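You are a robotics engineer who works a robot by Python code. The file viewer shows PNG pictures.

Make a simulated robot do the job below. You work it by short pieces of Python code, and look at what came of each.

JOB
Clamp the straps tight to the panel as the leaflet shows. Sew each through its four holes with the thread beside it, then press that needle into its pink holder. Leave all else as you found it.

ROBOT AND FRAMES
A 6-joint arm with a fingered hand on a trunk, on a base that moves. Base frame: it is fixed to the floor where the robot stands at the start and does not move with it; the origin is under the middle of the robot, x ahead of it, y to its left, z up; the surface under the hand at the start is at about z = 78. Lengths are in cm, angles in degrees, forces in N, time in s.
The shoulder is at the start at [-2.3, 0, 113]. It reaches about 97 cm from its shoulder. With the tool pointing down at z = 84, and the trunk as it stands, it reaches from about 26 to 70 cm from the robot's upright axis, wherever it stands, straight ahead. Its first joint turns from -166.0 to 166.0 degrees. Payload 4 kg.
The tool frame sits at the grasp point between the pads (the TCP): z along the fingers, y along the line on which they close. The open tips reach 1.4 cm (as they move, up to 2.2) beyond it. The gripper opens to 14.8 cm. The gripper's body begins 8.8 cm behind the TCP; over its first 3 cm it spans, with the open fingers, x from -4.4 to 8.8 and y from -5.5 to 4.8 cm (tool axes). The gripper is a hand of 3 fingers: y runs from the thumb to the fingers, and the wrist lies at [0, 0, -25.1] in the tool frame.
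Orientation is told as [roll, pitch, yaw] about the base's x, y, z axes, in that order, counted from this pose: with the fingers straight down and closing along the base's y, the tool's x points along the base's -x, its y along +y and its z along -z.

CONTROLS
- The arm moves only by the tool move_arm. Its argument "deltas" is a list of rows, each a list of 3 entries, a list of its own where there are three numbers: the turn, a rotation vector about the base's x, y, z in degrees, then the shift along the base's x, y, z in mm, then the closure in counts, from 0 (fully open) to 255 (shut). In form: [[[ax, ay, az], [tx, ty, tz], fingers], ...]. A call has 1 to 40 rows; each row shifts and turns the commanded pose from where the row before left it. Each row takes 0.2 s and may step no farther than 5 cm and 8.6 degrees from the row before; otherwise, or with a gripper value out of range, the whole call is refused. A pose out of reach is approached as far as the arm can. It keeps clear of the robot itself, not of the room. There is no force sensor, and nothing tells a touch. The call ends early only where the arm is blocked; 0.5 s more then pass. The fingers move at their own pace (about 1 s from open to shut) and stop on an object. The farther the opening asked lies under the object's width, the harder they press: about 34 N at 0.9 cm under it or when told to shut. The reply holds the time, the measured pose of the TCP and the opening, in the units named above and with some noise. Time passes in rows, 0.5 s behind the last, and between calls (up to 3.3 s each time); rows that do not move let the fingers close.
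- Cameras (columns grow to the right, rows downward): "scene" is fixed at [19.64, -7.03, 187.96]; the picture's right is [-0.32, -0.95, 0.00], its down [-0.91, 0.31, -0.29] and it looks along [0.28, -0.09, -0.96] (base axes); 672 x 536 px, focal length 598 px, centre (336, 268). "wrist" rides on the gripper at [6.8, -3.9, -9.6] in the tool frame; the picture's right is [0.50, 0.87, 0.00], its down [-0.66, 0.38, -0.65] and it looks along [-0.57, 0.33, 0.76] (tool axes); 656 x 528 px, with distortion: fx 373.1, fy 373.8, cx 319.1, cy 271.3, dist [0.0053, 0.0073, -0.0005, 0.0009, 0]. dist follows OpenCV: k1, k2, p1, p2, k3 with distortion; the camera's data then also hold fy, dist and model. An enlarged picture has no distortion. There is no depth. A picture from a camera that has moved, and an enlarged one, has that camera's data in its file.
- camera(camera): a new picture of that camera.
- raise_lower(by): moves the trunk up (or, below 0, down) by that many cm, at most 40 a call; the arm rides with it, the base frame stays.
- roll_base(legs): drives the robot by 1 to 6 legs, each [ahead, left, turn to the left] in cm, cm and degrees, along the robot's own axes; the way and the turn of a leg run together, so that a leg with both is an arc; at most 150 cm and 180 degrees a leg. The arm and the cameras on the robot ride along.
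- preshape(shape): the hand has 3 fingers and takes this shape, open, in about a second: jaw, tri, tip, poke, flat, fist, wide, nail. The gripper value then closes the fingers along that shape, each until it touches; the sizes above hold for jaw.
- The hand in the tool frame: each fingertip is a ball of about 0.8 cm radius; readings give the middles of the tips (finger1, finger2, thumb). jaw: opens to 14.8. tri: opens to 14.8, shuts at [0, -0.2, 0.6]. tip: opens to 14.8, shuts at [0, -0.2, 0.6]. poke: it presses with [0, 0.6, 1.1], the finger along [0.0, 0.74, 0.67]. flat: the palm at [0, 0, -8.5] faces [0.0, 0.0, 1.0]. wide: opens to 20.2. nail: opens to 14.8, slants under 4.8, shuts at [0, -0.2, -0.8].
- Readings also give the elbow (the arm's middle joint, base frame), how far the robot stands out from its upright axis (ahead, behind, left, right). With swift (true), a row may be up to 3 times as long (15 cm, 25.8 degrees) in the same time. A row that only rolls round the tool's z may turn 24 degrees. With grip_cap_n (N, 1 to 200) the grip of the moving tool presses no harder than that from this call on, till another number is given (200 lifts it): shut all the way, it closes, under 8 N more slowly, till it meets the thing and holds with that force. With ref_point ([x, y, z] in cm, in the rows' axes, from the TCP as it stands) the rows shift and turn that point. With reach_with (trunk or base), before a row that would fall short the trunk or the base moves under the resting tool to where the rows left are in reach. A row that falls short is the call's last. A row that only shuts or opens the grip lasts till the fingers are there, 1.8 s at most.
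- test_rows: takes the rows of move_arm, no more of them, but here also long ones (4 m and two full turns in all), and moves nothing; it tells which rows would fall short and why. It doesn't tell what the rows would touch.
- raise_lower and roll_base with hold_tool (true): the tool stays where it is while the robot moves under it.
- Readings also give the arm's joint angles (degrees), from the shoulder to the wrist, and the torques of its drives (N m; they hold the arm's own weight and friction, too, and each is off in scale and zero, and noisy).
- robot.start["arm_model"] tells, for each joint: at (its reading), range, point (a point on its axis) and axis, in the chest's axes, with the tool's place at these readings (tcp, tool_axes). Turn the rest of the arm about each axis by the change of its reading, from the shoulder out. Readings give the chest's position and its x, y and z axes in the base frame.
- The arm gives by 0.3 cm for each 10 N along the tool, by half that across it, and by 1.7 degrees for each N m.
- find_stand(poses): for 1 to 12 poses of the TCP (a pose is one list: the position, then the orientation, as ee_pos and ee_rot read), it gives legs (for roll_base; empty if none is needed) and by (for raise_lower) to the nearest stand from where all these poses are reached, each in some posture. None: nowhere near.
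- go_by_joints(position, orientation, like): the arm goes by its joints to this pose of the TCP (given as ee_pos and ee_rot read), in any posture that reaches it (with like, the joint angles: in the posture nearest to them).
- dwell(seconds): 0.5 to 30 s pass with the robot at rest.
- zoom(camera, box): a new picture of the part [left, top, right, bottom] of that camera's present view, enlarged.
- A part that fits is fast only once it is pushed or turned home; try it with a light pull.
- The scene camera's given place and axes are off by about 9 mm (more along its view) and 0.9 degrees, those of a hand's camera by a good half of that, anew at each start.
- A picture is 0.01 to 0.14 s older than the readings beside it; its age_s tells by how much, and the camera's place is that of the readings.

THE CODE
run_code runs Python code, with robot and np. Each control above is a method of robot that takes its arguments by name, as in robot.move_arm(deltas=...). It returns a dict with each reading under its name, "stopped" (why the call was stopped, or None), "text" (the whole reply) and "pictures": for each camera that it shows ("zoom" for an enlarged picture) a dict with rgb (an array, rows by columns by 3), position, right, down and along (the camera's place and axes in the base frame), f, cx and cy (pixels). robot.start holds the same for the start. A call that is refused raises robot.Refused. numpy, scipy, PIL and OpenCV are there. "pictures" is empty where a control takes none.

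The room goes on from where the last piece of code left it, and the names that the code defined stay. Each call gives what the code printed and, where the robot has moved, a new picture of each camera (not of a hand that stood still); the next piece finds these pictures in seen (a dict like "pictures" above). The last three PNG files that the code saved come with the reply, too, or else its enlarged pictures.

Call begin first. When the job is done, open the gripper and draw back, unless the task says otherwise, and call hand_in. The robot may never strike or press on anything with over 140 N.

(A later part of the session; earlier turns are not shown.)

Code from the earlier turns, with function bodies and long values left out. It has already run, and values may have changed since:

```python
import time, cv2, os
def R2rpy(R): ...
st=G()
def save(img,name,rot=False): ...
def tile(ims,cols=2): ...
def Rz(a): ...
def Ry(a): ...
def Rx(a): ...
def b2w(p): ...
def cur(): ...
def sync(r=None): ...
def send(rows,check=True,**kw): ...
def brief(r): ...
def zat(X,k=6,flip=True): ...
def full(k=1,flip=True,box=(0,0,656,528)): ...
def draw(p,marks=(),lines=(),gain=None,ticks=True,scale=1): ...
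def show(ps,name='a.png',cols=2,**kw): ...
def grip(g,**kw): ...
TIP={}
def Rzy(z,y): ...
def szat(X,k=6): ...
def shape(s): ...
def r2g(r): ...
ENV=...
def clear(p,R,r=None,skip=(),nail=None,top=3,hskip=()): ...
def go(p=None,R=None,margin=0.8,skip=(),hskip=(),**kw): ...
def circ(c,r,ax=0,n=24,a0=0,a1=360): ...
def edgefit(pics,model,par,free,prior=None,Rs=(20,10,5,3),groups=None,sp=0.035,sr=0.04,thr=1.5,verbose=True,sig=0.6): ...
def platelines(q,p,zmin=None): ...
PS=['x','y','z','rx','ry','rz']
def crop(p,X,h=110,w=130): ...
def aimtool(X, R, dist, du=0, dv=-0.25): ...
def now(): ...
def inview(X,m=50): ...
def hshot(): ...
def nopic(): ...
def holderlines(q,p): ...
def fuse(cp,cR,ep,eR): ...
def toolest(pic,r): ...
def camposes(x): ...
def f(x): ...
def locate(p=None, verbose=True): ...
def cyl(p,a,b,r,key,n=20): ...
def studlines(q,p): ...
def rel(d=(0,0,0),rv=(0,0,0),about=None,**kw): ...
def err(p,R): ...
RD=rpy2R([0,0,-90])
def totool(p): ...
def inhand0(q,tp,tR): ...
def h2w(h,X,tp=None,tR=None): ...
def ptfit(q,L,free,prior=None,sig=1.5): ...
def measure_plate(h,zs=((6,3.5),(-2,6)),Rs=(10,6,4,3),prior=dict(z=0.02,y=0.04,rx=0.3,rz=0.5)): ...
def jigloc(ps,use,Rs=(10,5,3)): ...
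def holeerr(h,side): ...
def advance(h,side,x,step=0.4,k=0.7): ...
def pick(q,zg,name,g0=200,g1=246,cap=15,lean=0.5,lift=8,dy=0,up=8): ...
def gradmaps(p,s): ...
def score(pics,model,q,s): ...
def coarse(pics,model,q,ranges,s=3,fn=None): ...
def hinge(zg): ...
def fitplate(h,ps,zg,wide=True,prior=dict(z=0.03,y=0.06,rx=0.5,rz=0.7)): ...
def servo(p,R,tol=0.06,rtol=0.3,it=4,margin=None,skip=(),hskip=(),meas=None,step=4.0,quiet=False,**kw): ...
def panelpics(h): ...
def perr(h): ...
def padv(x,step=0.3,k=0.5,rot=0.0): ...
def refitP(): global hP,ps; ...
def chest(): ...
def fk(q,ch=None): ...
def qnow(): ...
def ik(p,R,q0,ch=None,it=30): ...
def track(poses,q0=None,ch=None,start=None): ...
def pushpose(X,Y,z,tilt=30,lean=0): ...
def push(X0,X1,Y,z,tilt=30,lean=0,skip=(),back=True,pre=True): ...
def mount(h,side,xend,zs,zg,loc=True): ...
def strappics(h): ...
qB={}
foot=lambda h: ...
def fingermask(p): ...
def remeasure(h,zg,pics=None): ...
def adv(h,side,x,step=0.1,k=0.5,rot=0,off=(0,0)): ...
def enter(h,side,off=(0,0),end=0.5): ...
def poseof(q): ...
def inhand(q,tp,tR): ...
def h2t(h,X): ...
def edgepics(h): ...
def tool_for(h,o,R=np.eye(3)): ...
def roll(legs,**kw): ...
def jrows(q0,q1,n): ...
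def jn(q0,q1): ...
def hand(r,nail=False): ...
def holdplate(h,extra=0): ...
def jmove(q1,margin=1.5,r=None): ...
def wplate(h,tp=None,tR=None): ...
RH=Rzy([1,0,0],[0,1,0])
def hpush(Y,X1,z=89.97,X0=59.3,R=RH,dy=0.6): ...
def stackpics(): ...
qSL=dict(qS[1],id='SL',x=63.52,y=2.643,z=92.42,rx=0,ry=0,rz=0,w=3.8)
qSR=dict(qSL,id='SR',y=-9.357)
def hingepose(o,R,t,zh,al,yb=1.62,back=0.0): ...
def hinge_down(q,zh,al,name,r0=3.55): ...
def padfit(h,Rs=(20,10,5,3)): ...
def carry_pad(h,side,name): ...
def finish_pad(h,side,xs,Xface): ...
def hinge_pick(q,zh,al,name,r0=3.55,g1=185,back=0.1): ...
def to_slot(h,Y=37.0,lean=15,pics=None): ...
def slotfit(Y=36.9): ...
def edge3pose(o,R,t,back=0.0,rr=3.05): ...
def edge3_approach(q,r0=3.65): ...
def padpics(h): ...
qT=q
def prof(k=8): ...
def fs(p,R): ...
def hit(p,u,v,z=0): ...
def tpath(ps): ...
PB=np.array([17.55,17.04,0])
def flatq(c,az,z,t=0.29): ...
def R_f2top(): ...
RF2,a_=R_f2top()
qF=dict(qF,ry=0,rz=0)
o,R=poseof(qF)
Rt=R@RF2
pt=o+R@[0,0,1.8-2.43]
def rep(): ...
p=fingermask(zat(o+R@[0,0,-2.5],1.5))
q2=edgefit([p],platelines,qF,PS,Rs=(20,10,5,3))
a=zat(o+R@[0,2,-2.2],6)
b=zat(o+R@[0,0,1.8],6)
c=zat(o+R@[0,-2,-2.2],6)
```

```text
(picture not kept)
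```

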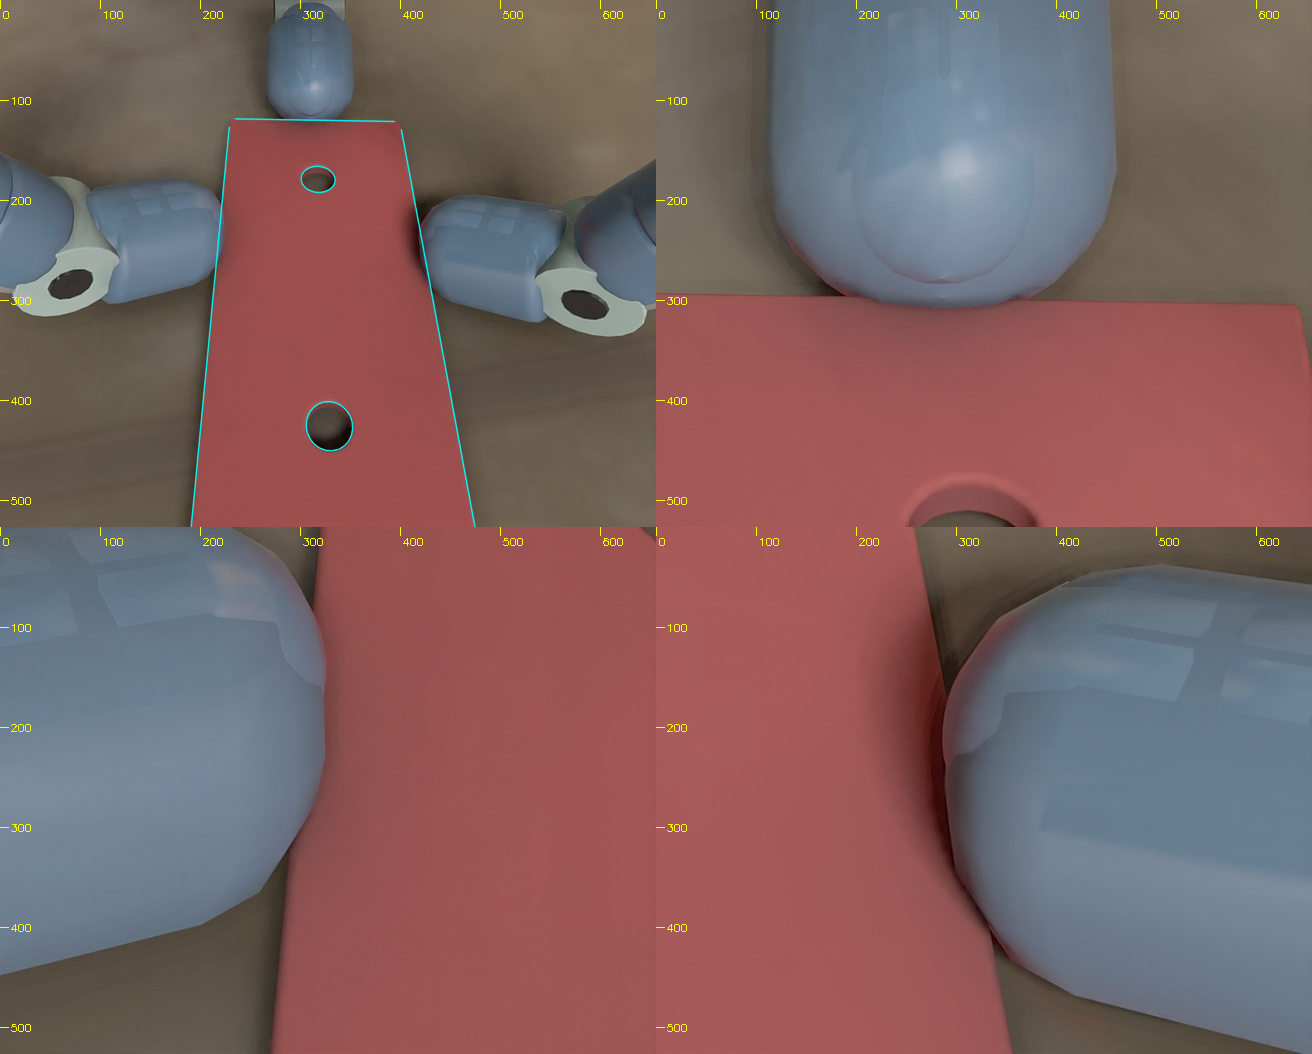

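```python
nopic()
h=inhand(q2,st.tp,st.tR)
def hfit(h,Rs=(20,10,5,3),k=1.5):
    p=fingermask(totool(zat(h2w(h,[0,0,-2.5]),k))); h=dict(h,id='h%f'%time.time()); h=edgefit([p],platelines,h,PS,Rs=Rs); o,R=poseof(h)
    print('tips in plate',((st.tips@RD.T-o)@R).round(2).tolist(),'w',st.last['grip_width']); return h,p
h,p=hfit(h,(5,3))
rel([0,0,1.6],step=0.8); now(); h,p=hfit(h); robot.dwell(seconds=3); now(); h,p=hfit(h); print(h2w(h,[0,0,-2.5]))
save(draw(p,lines=platelines(h,p),gain=1.4),'a.png')
```

```text
x=-0.009(0.005) y=-0.313(0.007) z=-0.017(0.010) rx=0.007(0.059) ry=0.005(0.132) rz=0.075(0.357) | n [142] med [0.2]
tips in plate [[-0.56, 2.61, -1.66], [-0.8, 0.1, 2.19], [-0.63, -2.5, -1.87]] w 4.25
x=-0.165(0.005) y=-0.321(0.007) z=-0.033(0.011) rx=0.045(0.061) ry=-0.239(0.144) rz=2.366(0.354) | n [135] med [0.2]
tips in plate [[-0.61, 2.69, -1.65], [-0.78, 0.26, 2.24], [-0.69, -2.45, -1.82]] w 4.23
x=-0.165(0.006) y=-0.321(0.007) z=-0.034(0.010) rx=0.050(0.062) ry=-0.198(0.142) rz=2.424(0.356) | n [140] med [0.3]
tips in plate [[-0.61, 2.69, -1.65], [-0.79, 0.26, 2.24], [-0.69, -2.45, -1.83]] w 4.23
[17.527 17.895  1.644]
at 1519 s; pictures: scene, wrist, z.png, a.png
```

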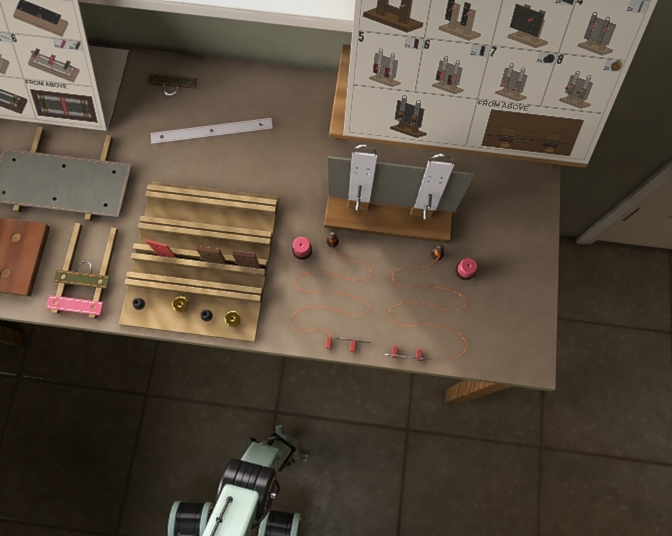

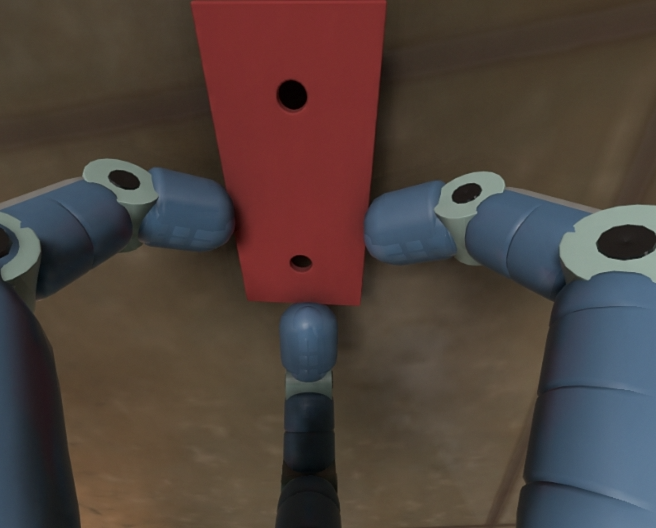

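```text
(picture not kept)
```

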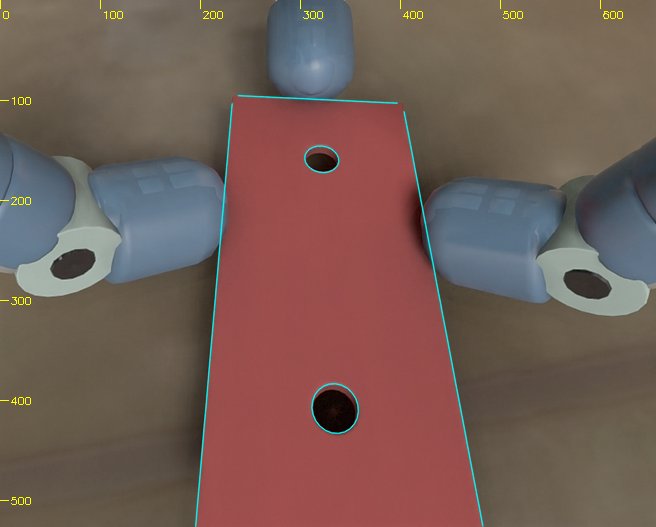

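```python
nopic()
holdplate(h)
def jslow(q1,margin=1.5,rs=4.0,ts=20.):
    q0=qnow(); n=2
    while True:
        rows,P=jrows(q0,q1,n)
        if max(np.linalg.norm(r[0]) for r in rows)<rs and max(np.linalg.norm(r[1]) for r in rows)<ts: break
        n+=1
    c=min(clear(p,R,None,top=1)[0] for p,R in P[1:])
    if c[0]<margin: raise RuntimeError('clearance %s'%(c,))
    r_=send(rows); brief(r_); return c
rel([0.3,0,3],step=1); now(); print(qnow())
for q1 in [[8,92,70,0,12,32.],[6,60,105,0,13,30.],[5,25,128,0,20,30.],[0,-12,126,0,45,20.]]:
    print(jslow(np.array(q1),margin=3))
now(); h,p=hfit(h,(10,5,3))
```

```text
[  8.7 104.   60.3  48.6   3.1 -15.7]
t 1526.1 W [19.48 15.32 11.96] [  -5.3   -5.8 -127.7] w 4.23 J [8, 92, 70, -1, 12, 33]
(21.99, 'table', 'wrist')
t 1529.1 W [18.31 17.8  32.8 ] [  -9.7   -7.  -123.2] w 4.23 J [6, 60, 105, 2, 13, 28]
(6.98, 'table', 'wrist')
t 1532.2 W [16.86 18.99 54.12] [  -5.5   -4.8 -122.7] w 4.23 J [5, 25, 128, -1, 20, 31]
(5.75, 'table', 'wrist')
t 1535.7 W [19.67 22.98 78.98] [   6.5    2.4 -107.6] w 4.23 J [0, -12, 126, 0, 45, 20]
(9.17, 'table', 'wrist')
x=-0.162(0.005) y=-0.281(0.007) z=-0.029(0.011) rx=0.258(0.061) ry=-0.664(0.144) rz=2.410(0.366) | n [125] med [0.2]
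tips in plate [[-0.62, 2.66, -1.62], [-0.76, 0.24, 2.28], [-0.7, -2.48, -1.78]] w 4.23
at 1537 s; pictures: scene, wrist, z.png
```

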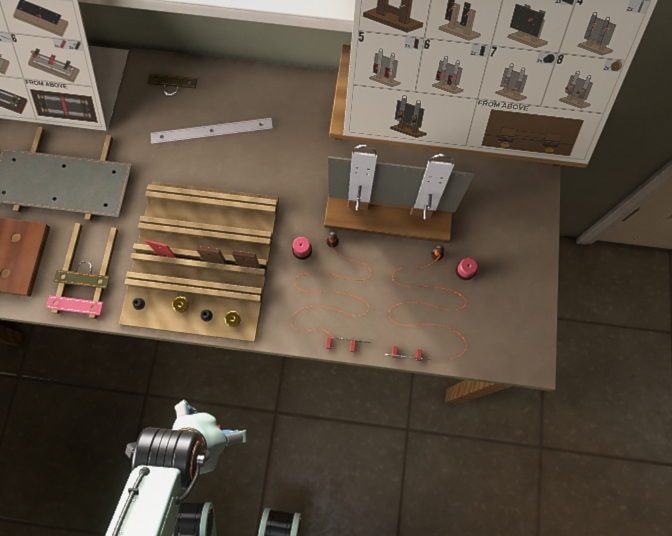

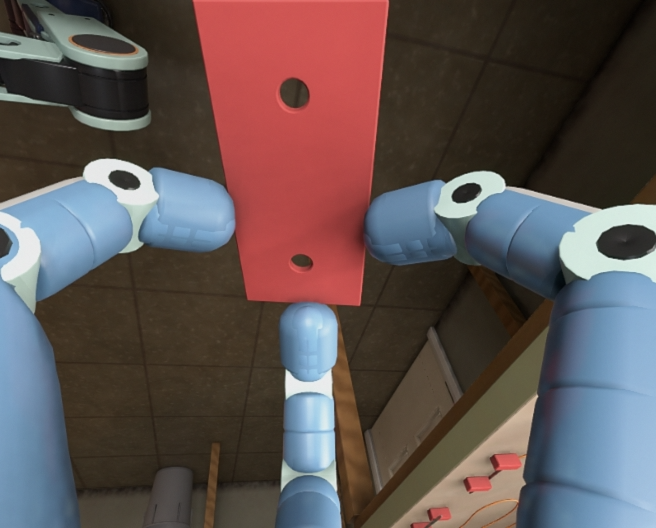

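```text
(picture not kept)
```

```python
nopic()
for by in(14,13.9):
    r=robot.raise_lower(by=by); sync(r); print(r['stopped'],b2w(r['ee_pos']),r['joint angles'],r['trunk travel left (down, up)'])
def base_to(X,Y,hd=0):
    r=robot.dwell(seconds=0.5); b=b2w(r['robot x, y, heading'][:2]+[0]); a=r['robot x, y, heading'][2]+25.88
    d=Rz(-a)@(np.array([X,Y,0])-b); legs=[[float(d[0]),float(d[1]),0]]
    if hd is not None and abs(hd-a)>3: legs.append([0,0,float(hd-a)])
    roll(legs)
ENV['table']=(np.array([35.5,-36,0.]),np.array([97,120,78.]))
base_to(-2.5,5,None); h,p=hfit(h,(10,5,3)); print(st.last['text'])
```

```text
None [19.766 22.971 93.23 ] [-0.2, -6.3, 0.0, 122.1, -0.1, 45.3, 20.0] [-14.0, 17.7]
None [ 19.614  23.009 107.12 ] [-0.2, -3.8, 0.0, 124.2, -0.1, 45.2, 20.0] [-27.9, 3.8]
base [-2.49  5.05  0.  ] 2.0799999999999983 None
x=-0.156(0.007) y=-0.332(0.009) z=-0.070(0.013) rx=0.009(0.072) ry=-1.294(0.164) rz=3.167(0.425) | n [125] med [0.5]
tips in plate [[-0.64, 2.7, -1.65], [-0.78, 0.27, 2.24], [-0.79, -2.44, -1.82]] w 4.23
t: 1549.0
ee_pos: [33.35, -8.89, 107.14]
ee_rot: [6.7, 2.3, -133.4]
grip_width: 4.23
shape: nail
fingertips: [[2.45, 1.27, -0.75], [-2.14, 1.14, -0.79], [-0.01, -3.24, -0.46]]
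joint angles: [-0.2, -3.8, 0.0, 124.2, -0.1, 45.2, 20.0]
joint torques: [-0.63, -10.13, -0.83, -4.27, 0.06, -0.25, -0.11]
elbow: [3.39, 4.47, 150.23]
trunk travel left (down, up): [-27.9, 3.8]
robot x, y, heading: [-0.03, 5.6, -23.8]
stands out: [42.4, 27.5, 35.7, 26.0]
chest position: [-4.86, 8.04, 113.36]
chest axes: [[0.9073, -0.4004, -0.1281], [0.4037, 0.9149, 0.0], [0.1172, -0.0517, 0.9918]]
at 1549 s; pictures: scene, wrist, z.png
```

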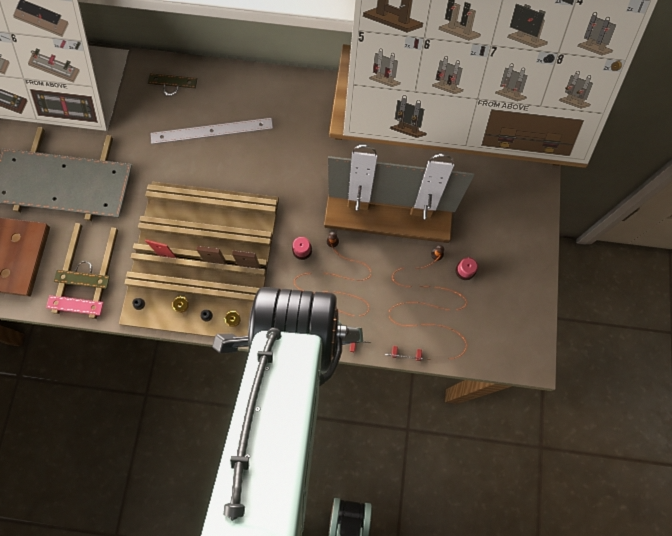

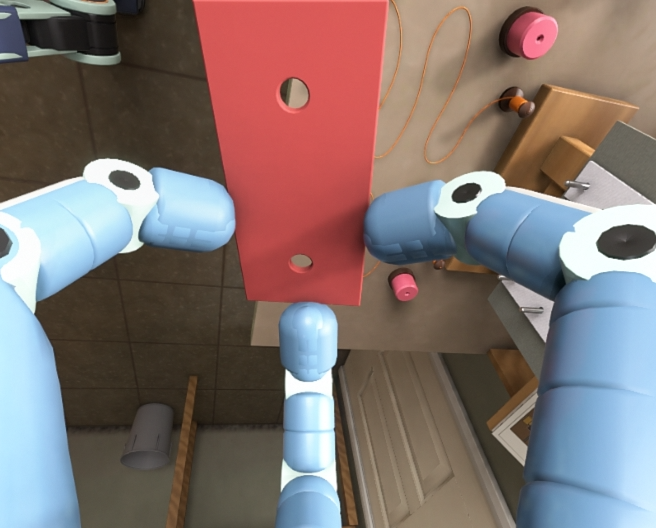

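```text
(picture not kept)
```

```python
nopic()
print(jslow(np.array([0,5,121,0,30,-60.]))); print(jslow(np.array([0,32,136,0,-80,-60.]))); now()
h,p=hfit(h,(10,5,3))
side='R'
pt,Rt=tool_for(h,TIP[side+'U']+[-2.5,0,0]); print(pt,R2rpy(Rt)); track([(pt+[-3,0,6],Rt),(pt,Rt),(pt+[3.5,0,0],Rt)])
go(pt+[-3,0,6],Rt,step=2); servo(pt,Rt,tol=0.1,margin=0.5,step=1.5)
h,p=hfit(h,(10,5,3)); print(holeerr(h,side)); show([full(1),szat(TIP['RU']+[-2,0,-2],6)])
```

```text
t 1557.3 W [ 41.76   6.77 103.61] [  8.5 -14.6 -28.9] w 4.2 J [0, 5, 121, 0, 30, -60]
(17.05, 'SL', 'f21')
t 1561.4 W [ 53.17   7.38 103.06] [ 78.7 -59.2 -78.2] w 4.2 J [0, 32, 136, 0, -80, -60]
(7.88, 'SL', 'held')
x=-0.200(0.006) y=-0.207(0.008) z=-0.010(0.011) rx=1.795(0.073) ry=-2.898(0.158) rz=0.486(0.401) | n [142] med [0.4]
tips in plate [[-0.75, 2.62, -1.48], [-0.85, 0.1, 2.27], [-0.76, -2.46, -1.59]] w 4.18
[58.579 -9.082 92.38 ] [ 83.38  -61.159 -86.454]
  q [ 22.  44. 125. -18. -83. -57.] min|j6| 81  limit margin 12  minJ2 34 err 0.00
  q [ 20.  54. 115. -16. -84. -58.] min|j6| 84  limit margin 25  minJ2 47 err 0.00
  q [ 19.  55. 109. -15. -79. -57.] min|j6| 79  limit margin 34  minJ2 54 err 0.00
t 1565.1 W [55.59 -9.25 98.47] [ 83.6 -61.3 -86.7] w 4.18 J [22, 44, 125, -18, -83, -57]
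servo 1 at [58.58 -9.06 92.37] err [-0.   -0.02  0.01] [0.06 0.07 0.  ] w 4.18
x=-0.208(0.006) y=-0.189(0.008) z=-0.002(0.010) rx=2.031(0.074) ry=-2.736(0.152) rz=0.176(0.405) | n [138] med [0.4]
tips in plate [[-0.75, 2.61, -1.47], [-0.85, 0.1, 2.28], [-0.73, -2.47, -1.56]] w 4.18
(array([-2.506,  0.021, -0.031]), array([-2.512,  0.036, -0.031]))
at 1568 s; pictures: scene, wrist, z.png, a.png
```

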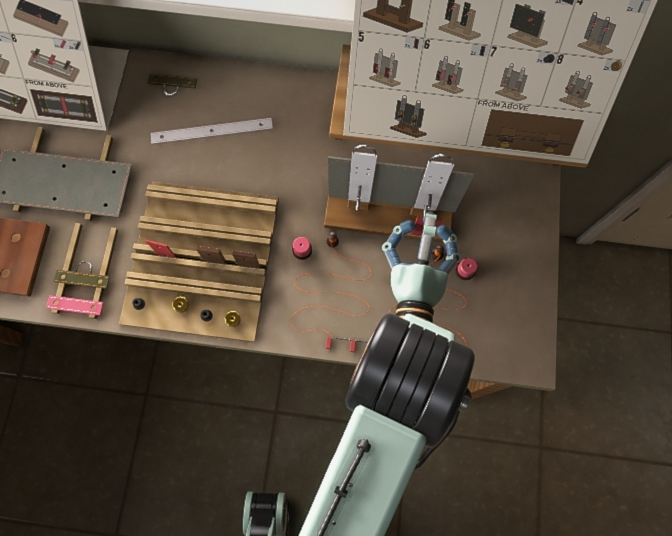

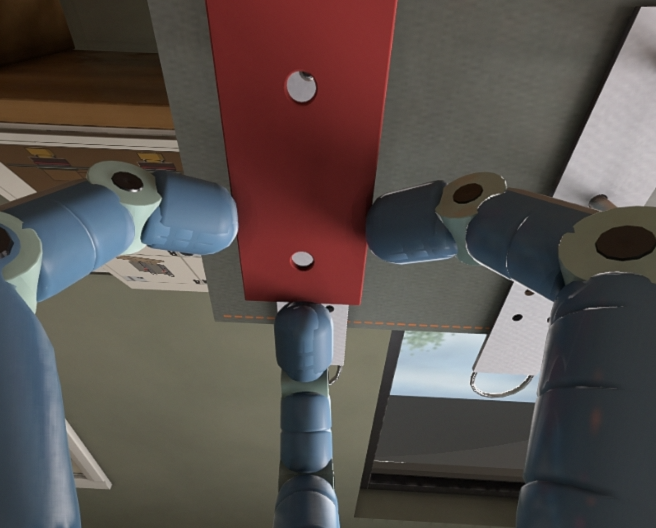

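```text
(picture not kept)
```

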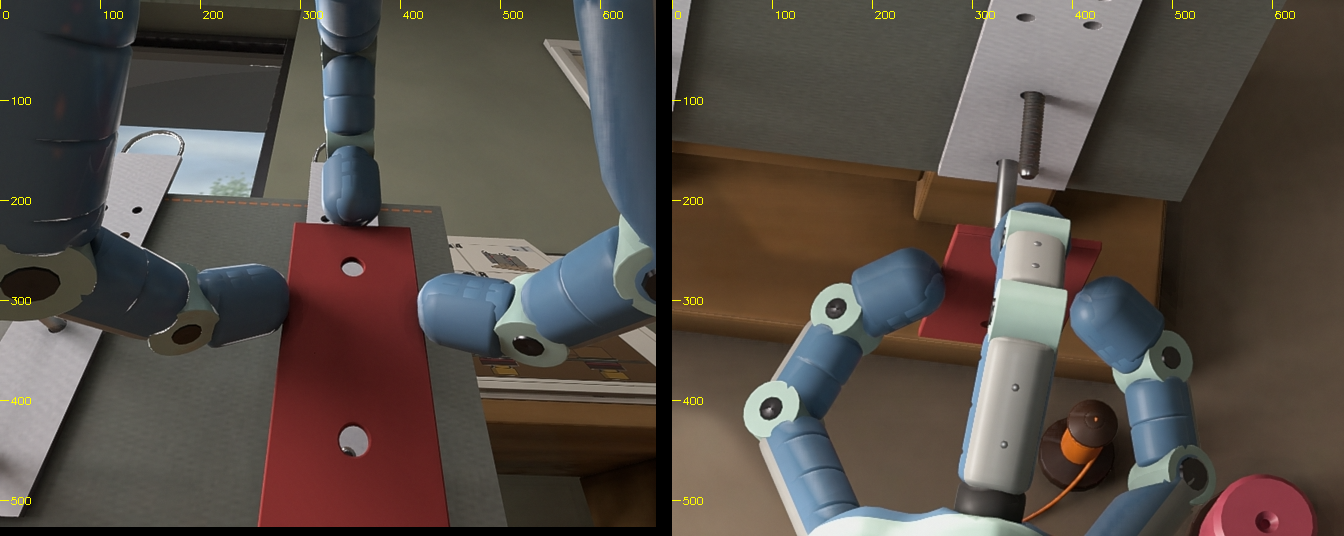

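```python
nopic()
t=h['t']; adv(h,side,-t-0.7,0.4,rot=0.4); adv(h,side,-t-0.2,0.2,rot=0.3)
def peek(side,h):
    ims=[]
    for n in('U','L'):
        p=zat(TIP[side+n],10); ims.append(draw(p,lines=[circ(TIP[side+n],0.195),circ(TIP[side+n]+[0.15,0,0],0.3)]+platelines(wplate(h),p),gain=1.3))
    s=szat(TIP[side+'U']+[0,0,-2],8); ims.append(draw(s,lines=[circ(TIP[side+'U'],0.195)]+platelines(wplate(h),s)[:2]))
    p=full(1); ims.append(draw(p,lines=platelines(dict(qSL,id='x%f'%time.time()),p)+platelines(dict(qSR,id='y%f'%time.time()),p)))
    save(tile(ims),'a.png')
peek(side,h)
```

```text
holes [-1.19  0.11 -0.06] [-1.2   0.13 -0.06]
holes [-0.46  0.18 -0.04] [-0.47  0.19 -0.04]
at 1576 s; pictures: scene, wrist, z.png, a.png
```

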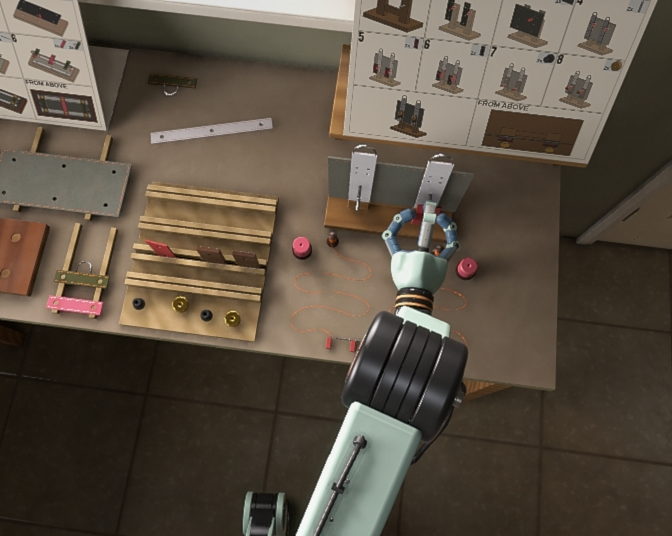

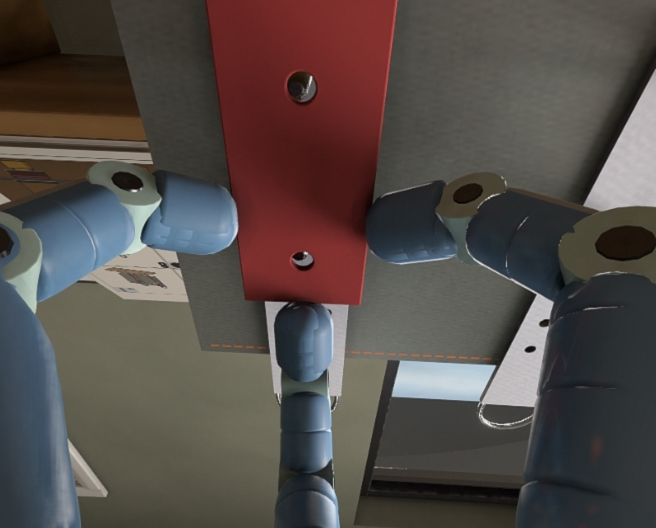

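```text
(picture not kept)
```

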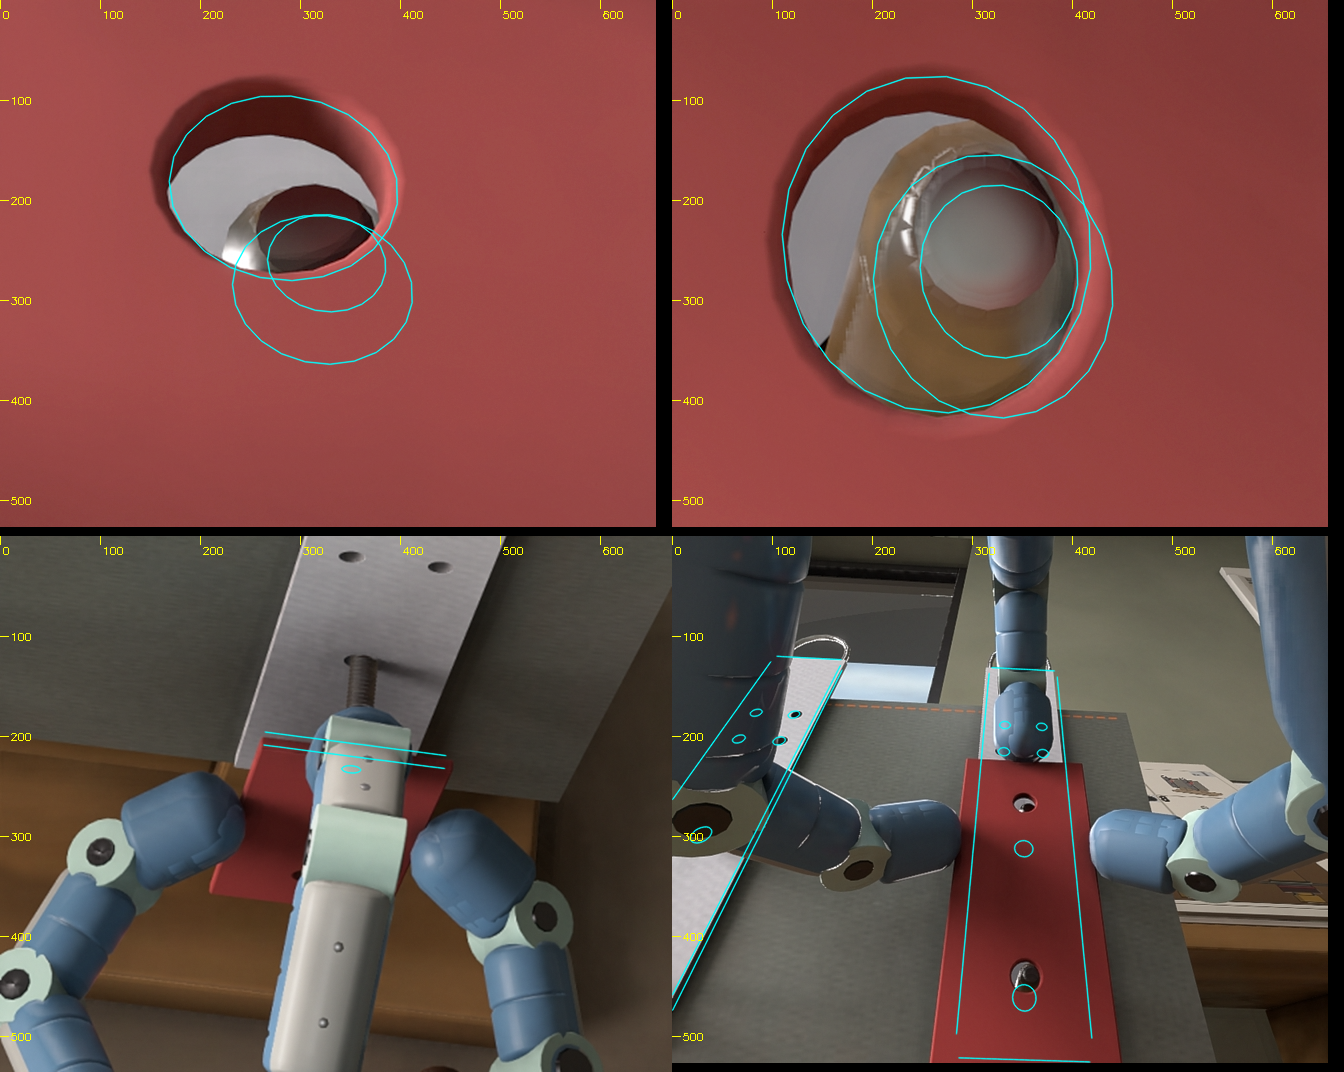

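```python
nopic()
off=(0.03,0.07)
for i in range(4):
    e=adv(h,side,-t-0.15,rot=0.3,off=off)
    if e<0.07: break
adv(h,side,-t+0.2,off=off); adv(h,side,-t+0.45,off=off); h2,p=hfit(h,(10,5,3)); peek(side,h)
```

```text
holes [-0.41  0.1   0.  ] [-0.41  0.11  0.  ]
holes [-0.34  0.05  0.1 ] [-0.35  0.07  0.1 ]
holes [-0.25 -0.01  0.02] [-0.26  0.    0.02]
holes [0.31 0.05 0.05] [0.29 0.06 0.05]
x=-0.187(0.006) y=-0.193(0.008) z=-0.024(0.010) rx=2.223(0.077) ry=-3.097(0.153) rz=-0.204(0.393) | n [138] med [0.5]
tips in plate [[-0.83, 2.66, -1.42], [-0.86, 0.09, 2.28], [-0.75, -2.5, -1.56]] w 4.18
at 1586 s; pictures: scene, wrist, z.png, a.png
```

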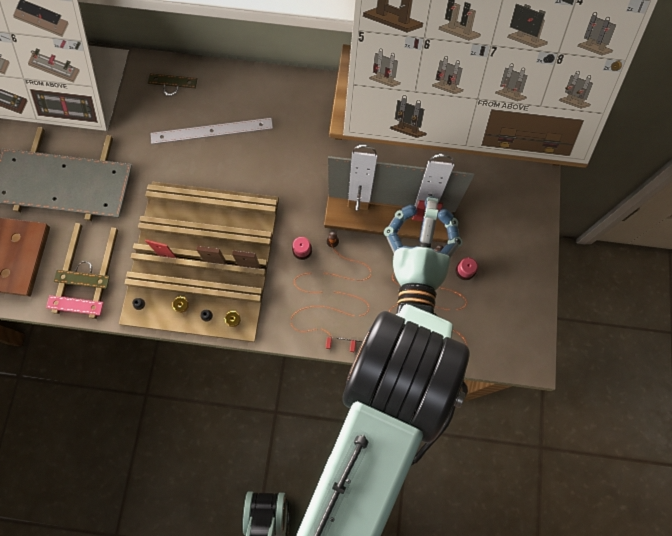

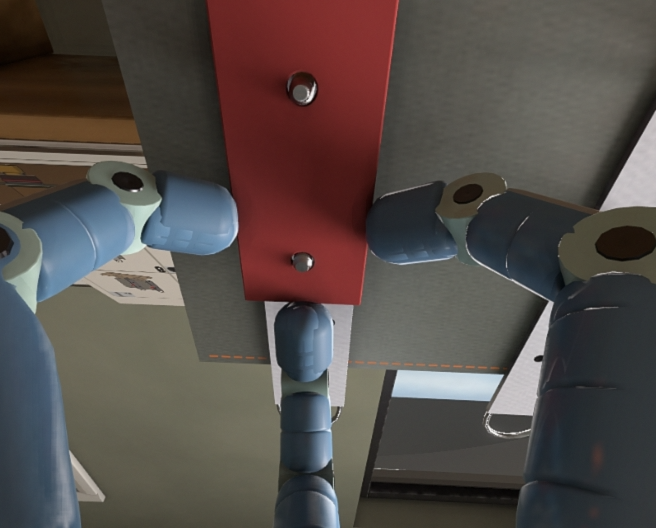

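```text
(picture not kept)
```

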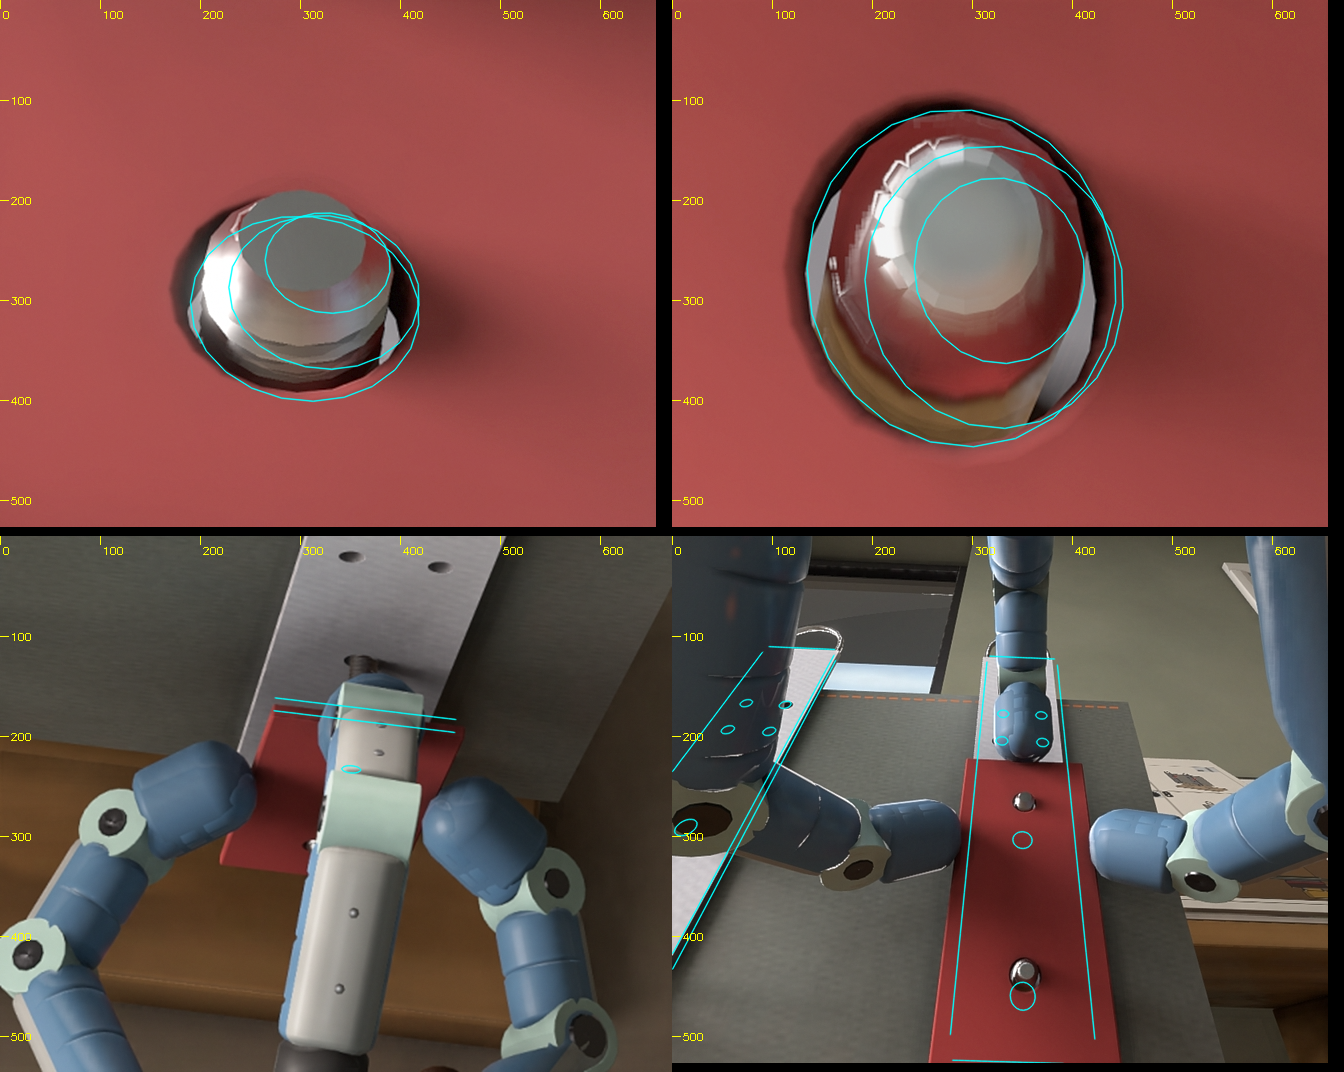

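```python
nopic()
off=(0.05,0.06)
for x in(0.6,0.9,1.25): adv(h,side,x,off=off,step=0.15)
h2,p=hfit(h,(10,5,3))
grip(152,grip_cap_n=15); robot.dwell(seconds=1); now(); print(st.tips.tolist()); h2,p=hfit(h,(10,5,3)); print(holeerr(h2,side))
show([full(1),szat(TIP['RU']+[0,0,-2],6)])
```

```text
holes [ 0.75 -0.1  -0.01] [ 0.74 -0.08 -0.01]
holes [0.78 0.02 0.13] [0.78 0.03 0.13]
holes [1.22 0.04 0.11] [1.22 0.04 0.11]
x=-0.150(0.006) y=-0.198(0.008) z=-0.057(0.011) rx=1.744(0.064) ry=-0.679(0.148) rz=0.330(0.379) | n [137] med [0.3]
tips in plate [[-0.78, 2.65, -1.45], [-0.96, 0.01, 2.29], [-0.73, -2.51, -1.63]] w 4.17
[[3.32, 1.93, -0.12], [-3.32, 1.76, -0.11], [0.02, -3.69, -0.16]]
x=-0.136(0.006) y=-0.261(0.008) z=0.098(0.010) rx=1.494(0.062) ry=-2.585(0.150) rz=0.301(0.381) | n [147] med [0.3]
tips in plate [[-0.0, 3.55, -2.13], [0.18, 0.17, 3.59], [-0.27, -2.96, -1.96]] w 5.98
(array([1.216, 0.032, 0.058]), array([1.191, 0.   , 0.059]))
at 1598 s; pictures: scene, wrist, z.png, a.png
```

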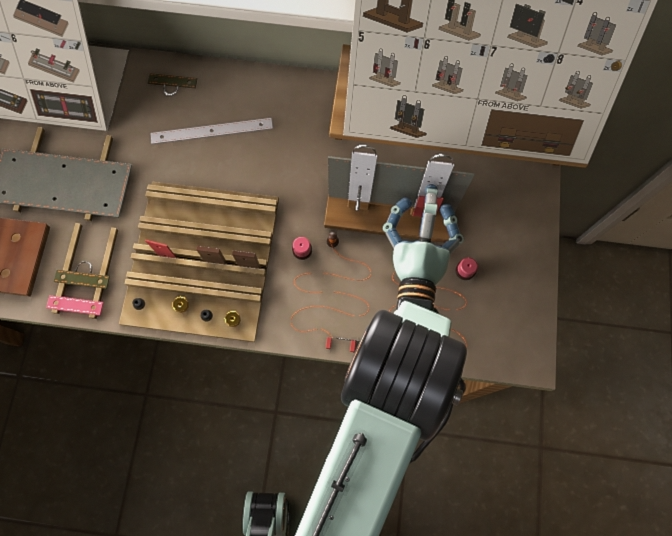

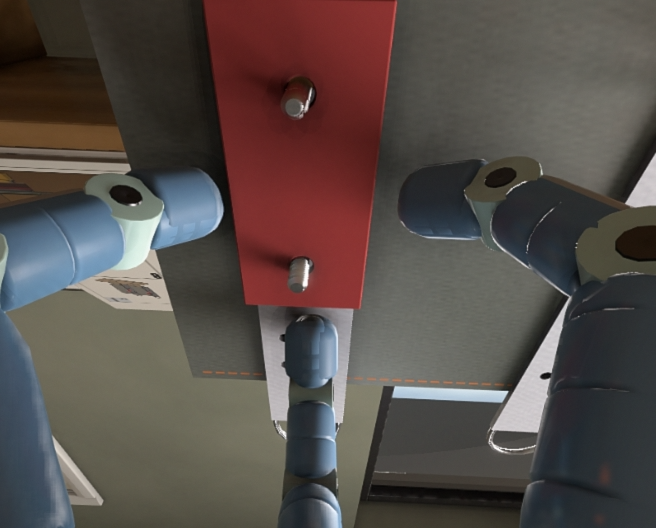

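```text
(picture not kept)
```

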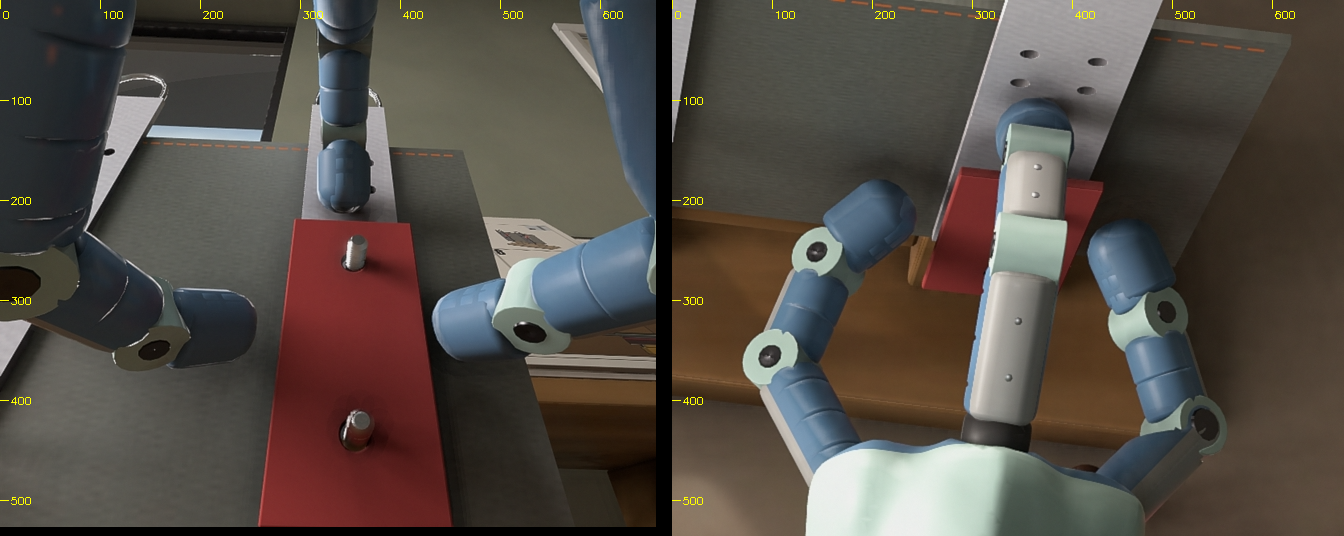

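```python
nopic()
st.held=None
qw=wplate(h2)
def wfit(qw,Rs=(12,6,3),k=1.5):
    o,R=poseof(qw); p=fingermask(zat(o+R@[0,0,-2.5],k)); q=edgefit([p],platelines,dict(qw,id='w%f'%time.time()),PS,Rs=Rs); o,R=poseof(q)
    print('U',(o-TIP[side+'U']).round(2),'L',(o+R@[0,0,-5]-TIP[side+'L']).round(2),'tips',((st.tp+st.tips@st.tR.T-o)@R).round(2).tolist()); return q,p
rel([-0.15,-0.3,0],step=0.2); now(); qw,p=wfit(qw)
rel([-0.7,0,0],step=0.25); now(); qw,p=wfit(qw)
```

```text
x=62.295(0.010) y=-9.242(0.004) z=92.602(0.009) rx=-0.040(0.059) ry=0.378(0.152) rz=0.284(0.397) | n [148] med [0.3]
U [1.21 0.11 0.14] L [1.15 0.08 0.14] tips [[-0.16, 3.18, -2.16], [-0.05, -0.2, 3.56], [-0.46, -3.33, -2.0]]
x=62.273(0.012) y=-9.268(0.005) z=92.585(0.009) rx=0.126(0.067) ry=1.103(0.161) rz=0.160(0.436) | n [151] med [0.3]
U [1.19 0.09 0.12] L [1.07 0.07 0.12] tips [[-0.88, 3.26, -2.24], [-0.82, -0.1, 3.49], [-1.16, -3.24, -2.07]]
at 1605 s; pictures: scene, wrist, z.png
```

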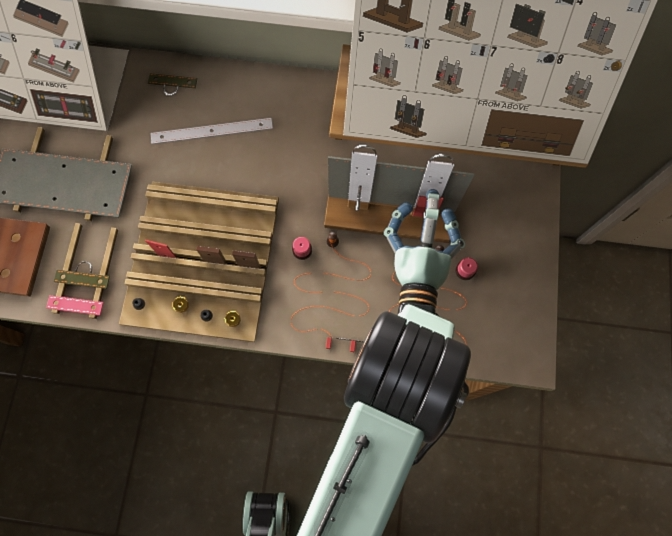

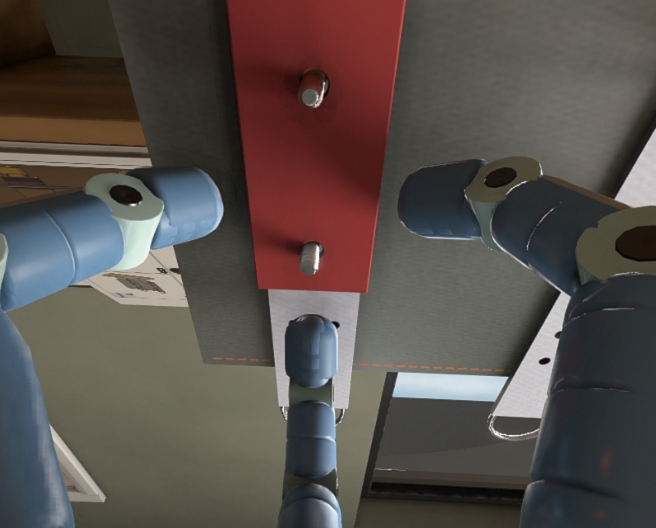

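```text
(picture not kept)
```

```python
nopic()
rel([-4.5,0,0],step=1); shape('jaw'); grip(244)
def hpush2(Y,Xface,z=89.97,R=RH,dy=0.6,over=0.2,X0=57.0):
    p=np.array([X0,Y+dy,z]); go(p,R,quiet=True,margin=0.5); servo(p,R,tol=0.15,rtol=0.8,it=2,quiet=True)
    T0=np.array(st.last['joint torques']); x1=Xface-1.6
    rel([x1-0.4-st.tp[0],0,0],step=0.3); now(); print(st.tp.round(2),cur()[0].round(2),(np.array(st.last['joint torques'])-T0).round(1))
    off0=cur()[0][0]-st.tp[0]
    for i in range(6):
        rel([0.2,0,0],step=0.1); now(); lag=cur()[0][0]-st.tp[0]-off0
        print(st.tp.round(2),'lag %.2f'%lag,(np.array(st.last['joint torques'])-T0).round(1),st.tips[:,2])
        if cur()[0][0]-off0>x1+over+0.15: break
    rel([X0-st.tp[0],0,0],step=1); now()
hpush2(TIP['RU'][1],63.22)
qw,p=wfit(dict(qw,x=63.22)); show([p,szat(TIP['RU']+[2,0,0],6)])
```

```text
[61.18 -8.85 90.12] [61.26 -8.87 90.03] [-0.1 -0.1  0.  -0.8 -0.1  0.1 -0.1]
[61.41 -8.83 89.97] lag -0.03 [-0.5 -0.4 -0.3 -0.6 -0.1  0.   0. ] [0.65 0.62 0.47]
[61.65 -8.94 89.88] lag -0.07 [-0.5 -0.2  0.3 -0.9 -0.1  0.1 -0. ] [0.65 0.62 0.47]
[61.68 -8.84 89.97] lag 0.10 [-0.2 -1.4 -0.1 -1.7 -0.1  0.  -0.1] [0.64 0.59 0.61]
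[61.72 -8.87 89.98] lag 0.27 [-0.6 -3.3  0.2 -3.2 -0.  -0.2 -0. ] [0.56 0.66 0.61]
x=63.644(0.028) y=-9.110(0.009) z=92.539(0.013) rx=-0.833(0.125) ry=1.137(0.445) rz=1.501(0.988) | n [139] med [0.3]
U [2.56 0.25 0.07] L [2.44 0.14 0.08] tips [[-5.71, 1.06, -3.58], [-5.67, 0.87, -1.51], [-5.7, -0.76, -2.56]]
at 1631 s; pictures: scene, wrist, z.png, a.png
```

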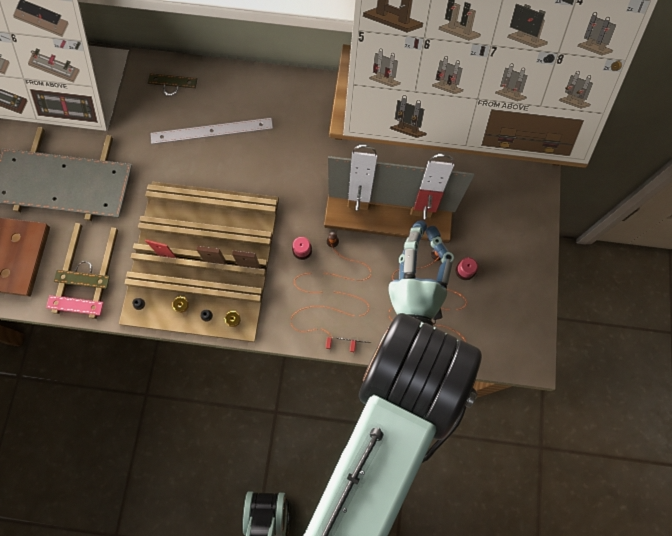

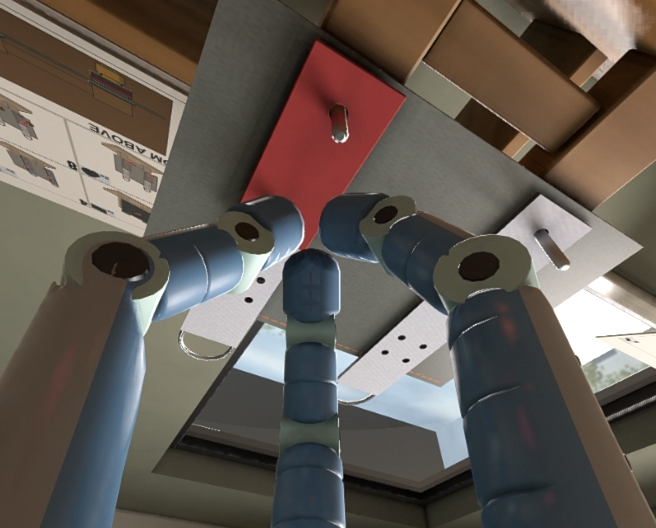

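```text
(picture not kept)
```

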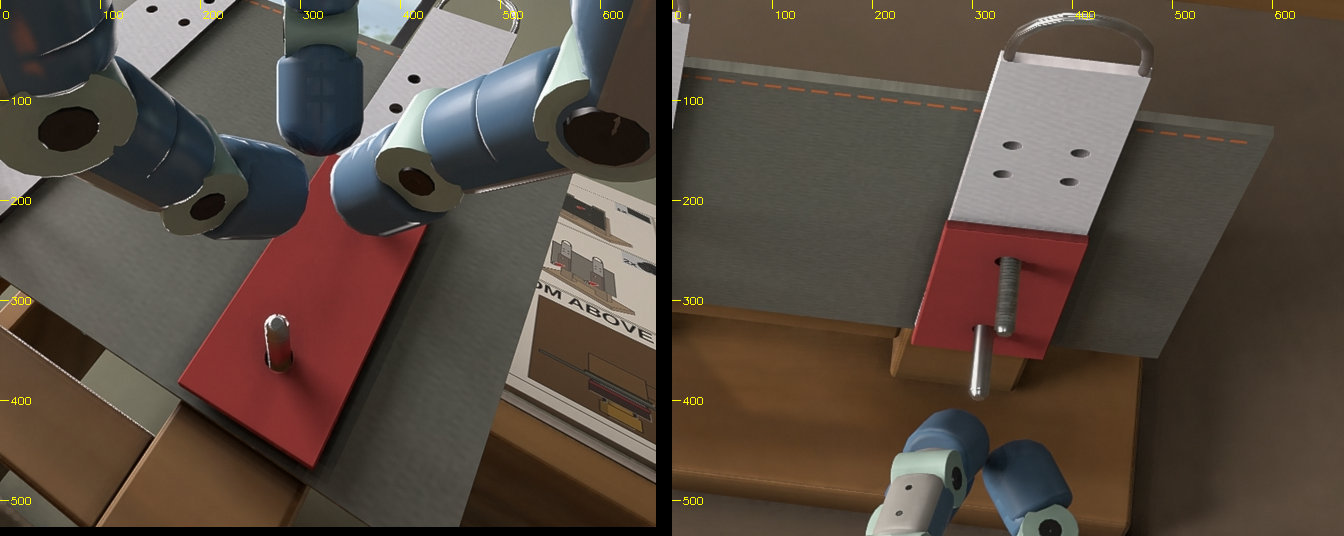

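```python
nopic()
ENV['RR']=(np.array([63.2,-11.4,85.6]),np.array([63.55,-7.3,94.3]))
RF1=Rx(150)@RH
def nailpose(q,pitch=0,front=-0.1,RF=RF1):
    o,R=poseof(q); Rt=R@Ry(pitch)@RF; return o+R@[-front,0,1.8-2.40],Rt
for ry in(0,5,10,19):
    q=hinge(-6.8)(dict(qT,rz=0,rx=0,ry=0),dict(ry=ry)); p_,R_=nailpose(q); print(ry,p_,clear(p_,R_,3.7,skip=('padS',),nail=True,top=4))
for k in(0,1):
  for ry in(0,5):
    q=hinge(-6.8)(qB[k],dict(ry=ry)); p_,R_=nailpose(q,front=-0.45); print('B',k,ry,p_,clear(p_,R_,3.7,skip=('B0','B1'),nail=True,top=4))
show([szat([50.5,30,82],3.5),szat([41,31,80],4)])
```

```text
0 [50.529 36.703 85.07 ] [(0.45, 'C1', 'palm'), (0.61, 'rails', 'f21'), (0.77, 'N1', 'palm'), (1.53, 'rack', 'palm')]
5 [51.07  36.703 85.063] [(0.88, 'rails', 'f22'), (1.24, 'C1', 'palm'), (1.45, 'B0', 'f22'), (1.46, 'N1', 'palm')]
10 [51.61  36.703 85.062] [(1.04, 'rails', 'f22'), (1.36, 'B0', 'f22'), (2.08, 'C1', 'palm'), (2.24, 'N1', 'palm')]
19 [52.584 36.703 85.07 ] [(1.3, 'B0', 'f21'), (1.38, 'rails', 'f22'), (3.18, 'rack', 'f22'), (3.57, 'C1', 'palm')]
B 0 0 [50.6  27.59 84.97] [(-0.22, 'C2', 'palm'), (0.52, 'rails', 'f21'), (0.97, 'N1', 'palm'), (1.28, 'N2', 'palm')]
B 0 5 [51.139 27.59  84.933] [(0.58, 'C2', 'palm'), (0.74, 'rails', 'f22'), (1.25, 'padS', 'th2'), (1.55, 'N1', 'palm')]
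B 1 0 [50.6  21.27 84.97] [(-0.22, 'N2', 'palm'), (0.52, 'rails', 'th1'), (1.43, 'rack', 'palm'), (2.13, 'C2', 'palm')]
B 1 5 [51.139 21.27  84.933] [(0.58, 'N2', 'palm'), (0.74, 'rails', 'th2'), (2.23, 'rack', 'palm'), (2.71, 'C2', 'palm')]
at 1634 s; pictures: z.png, a.png
```

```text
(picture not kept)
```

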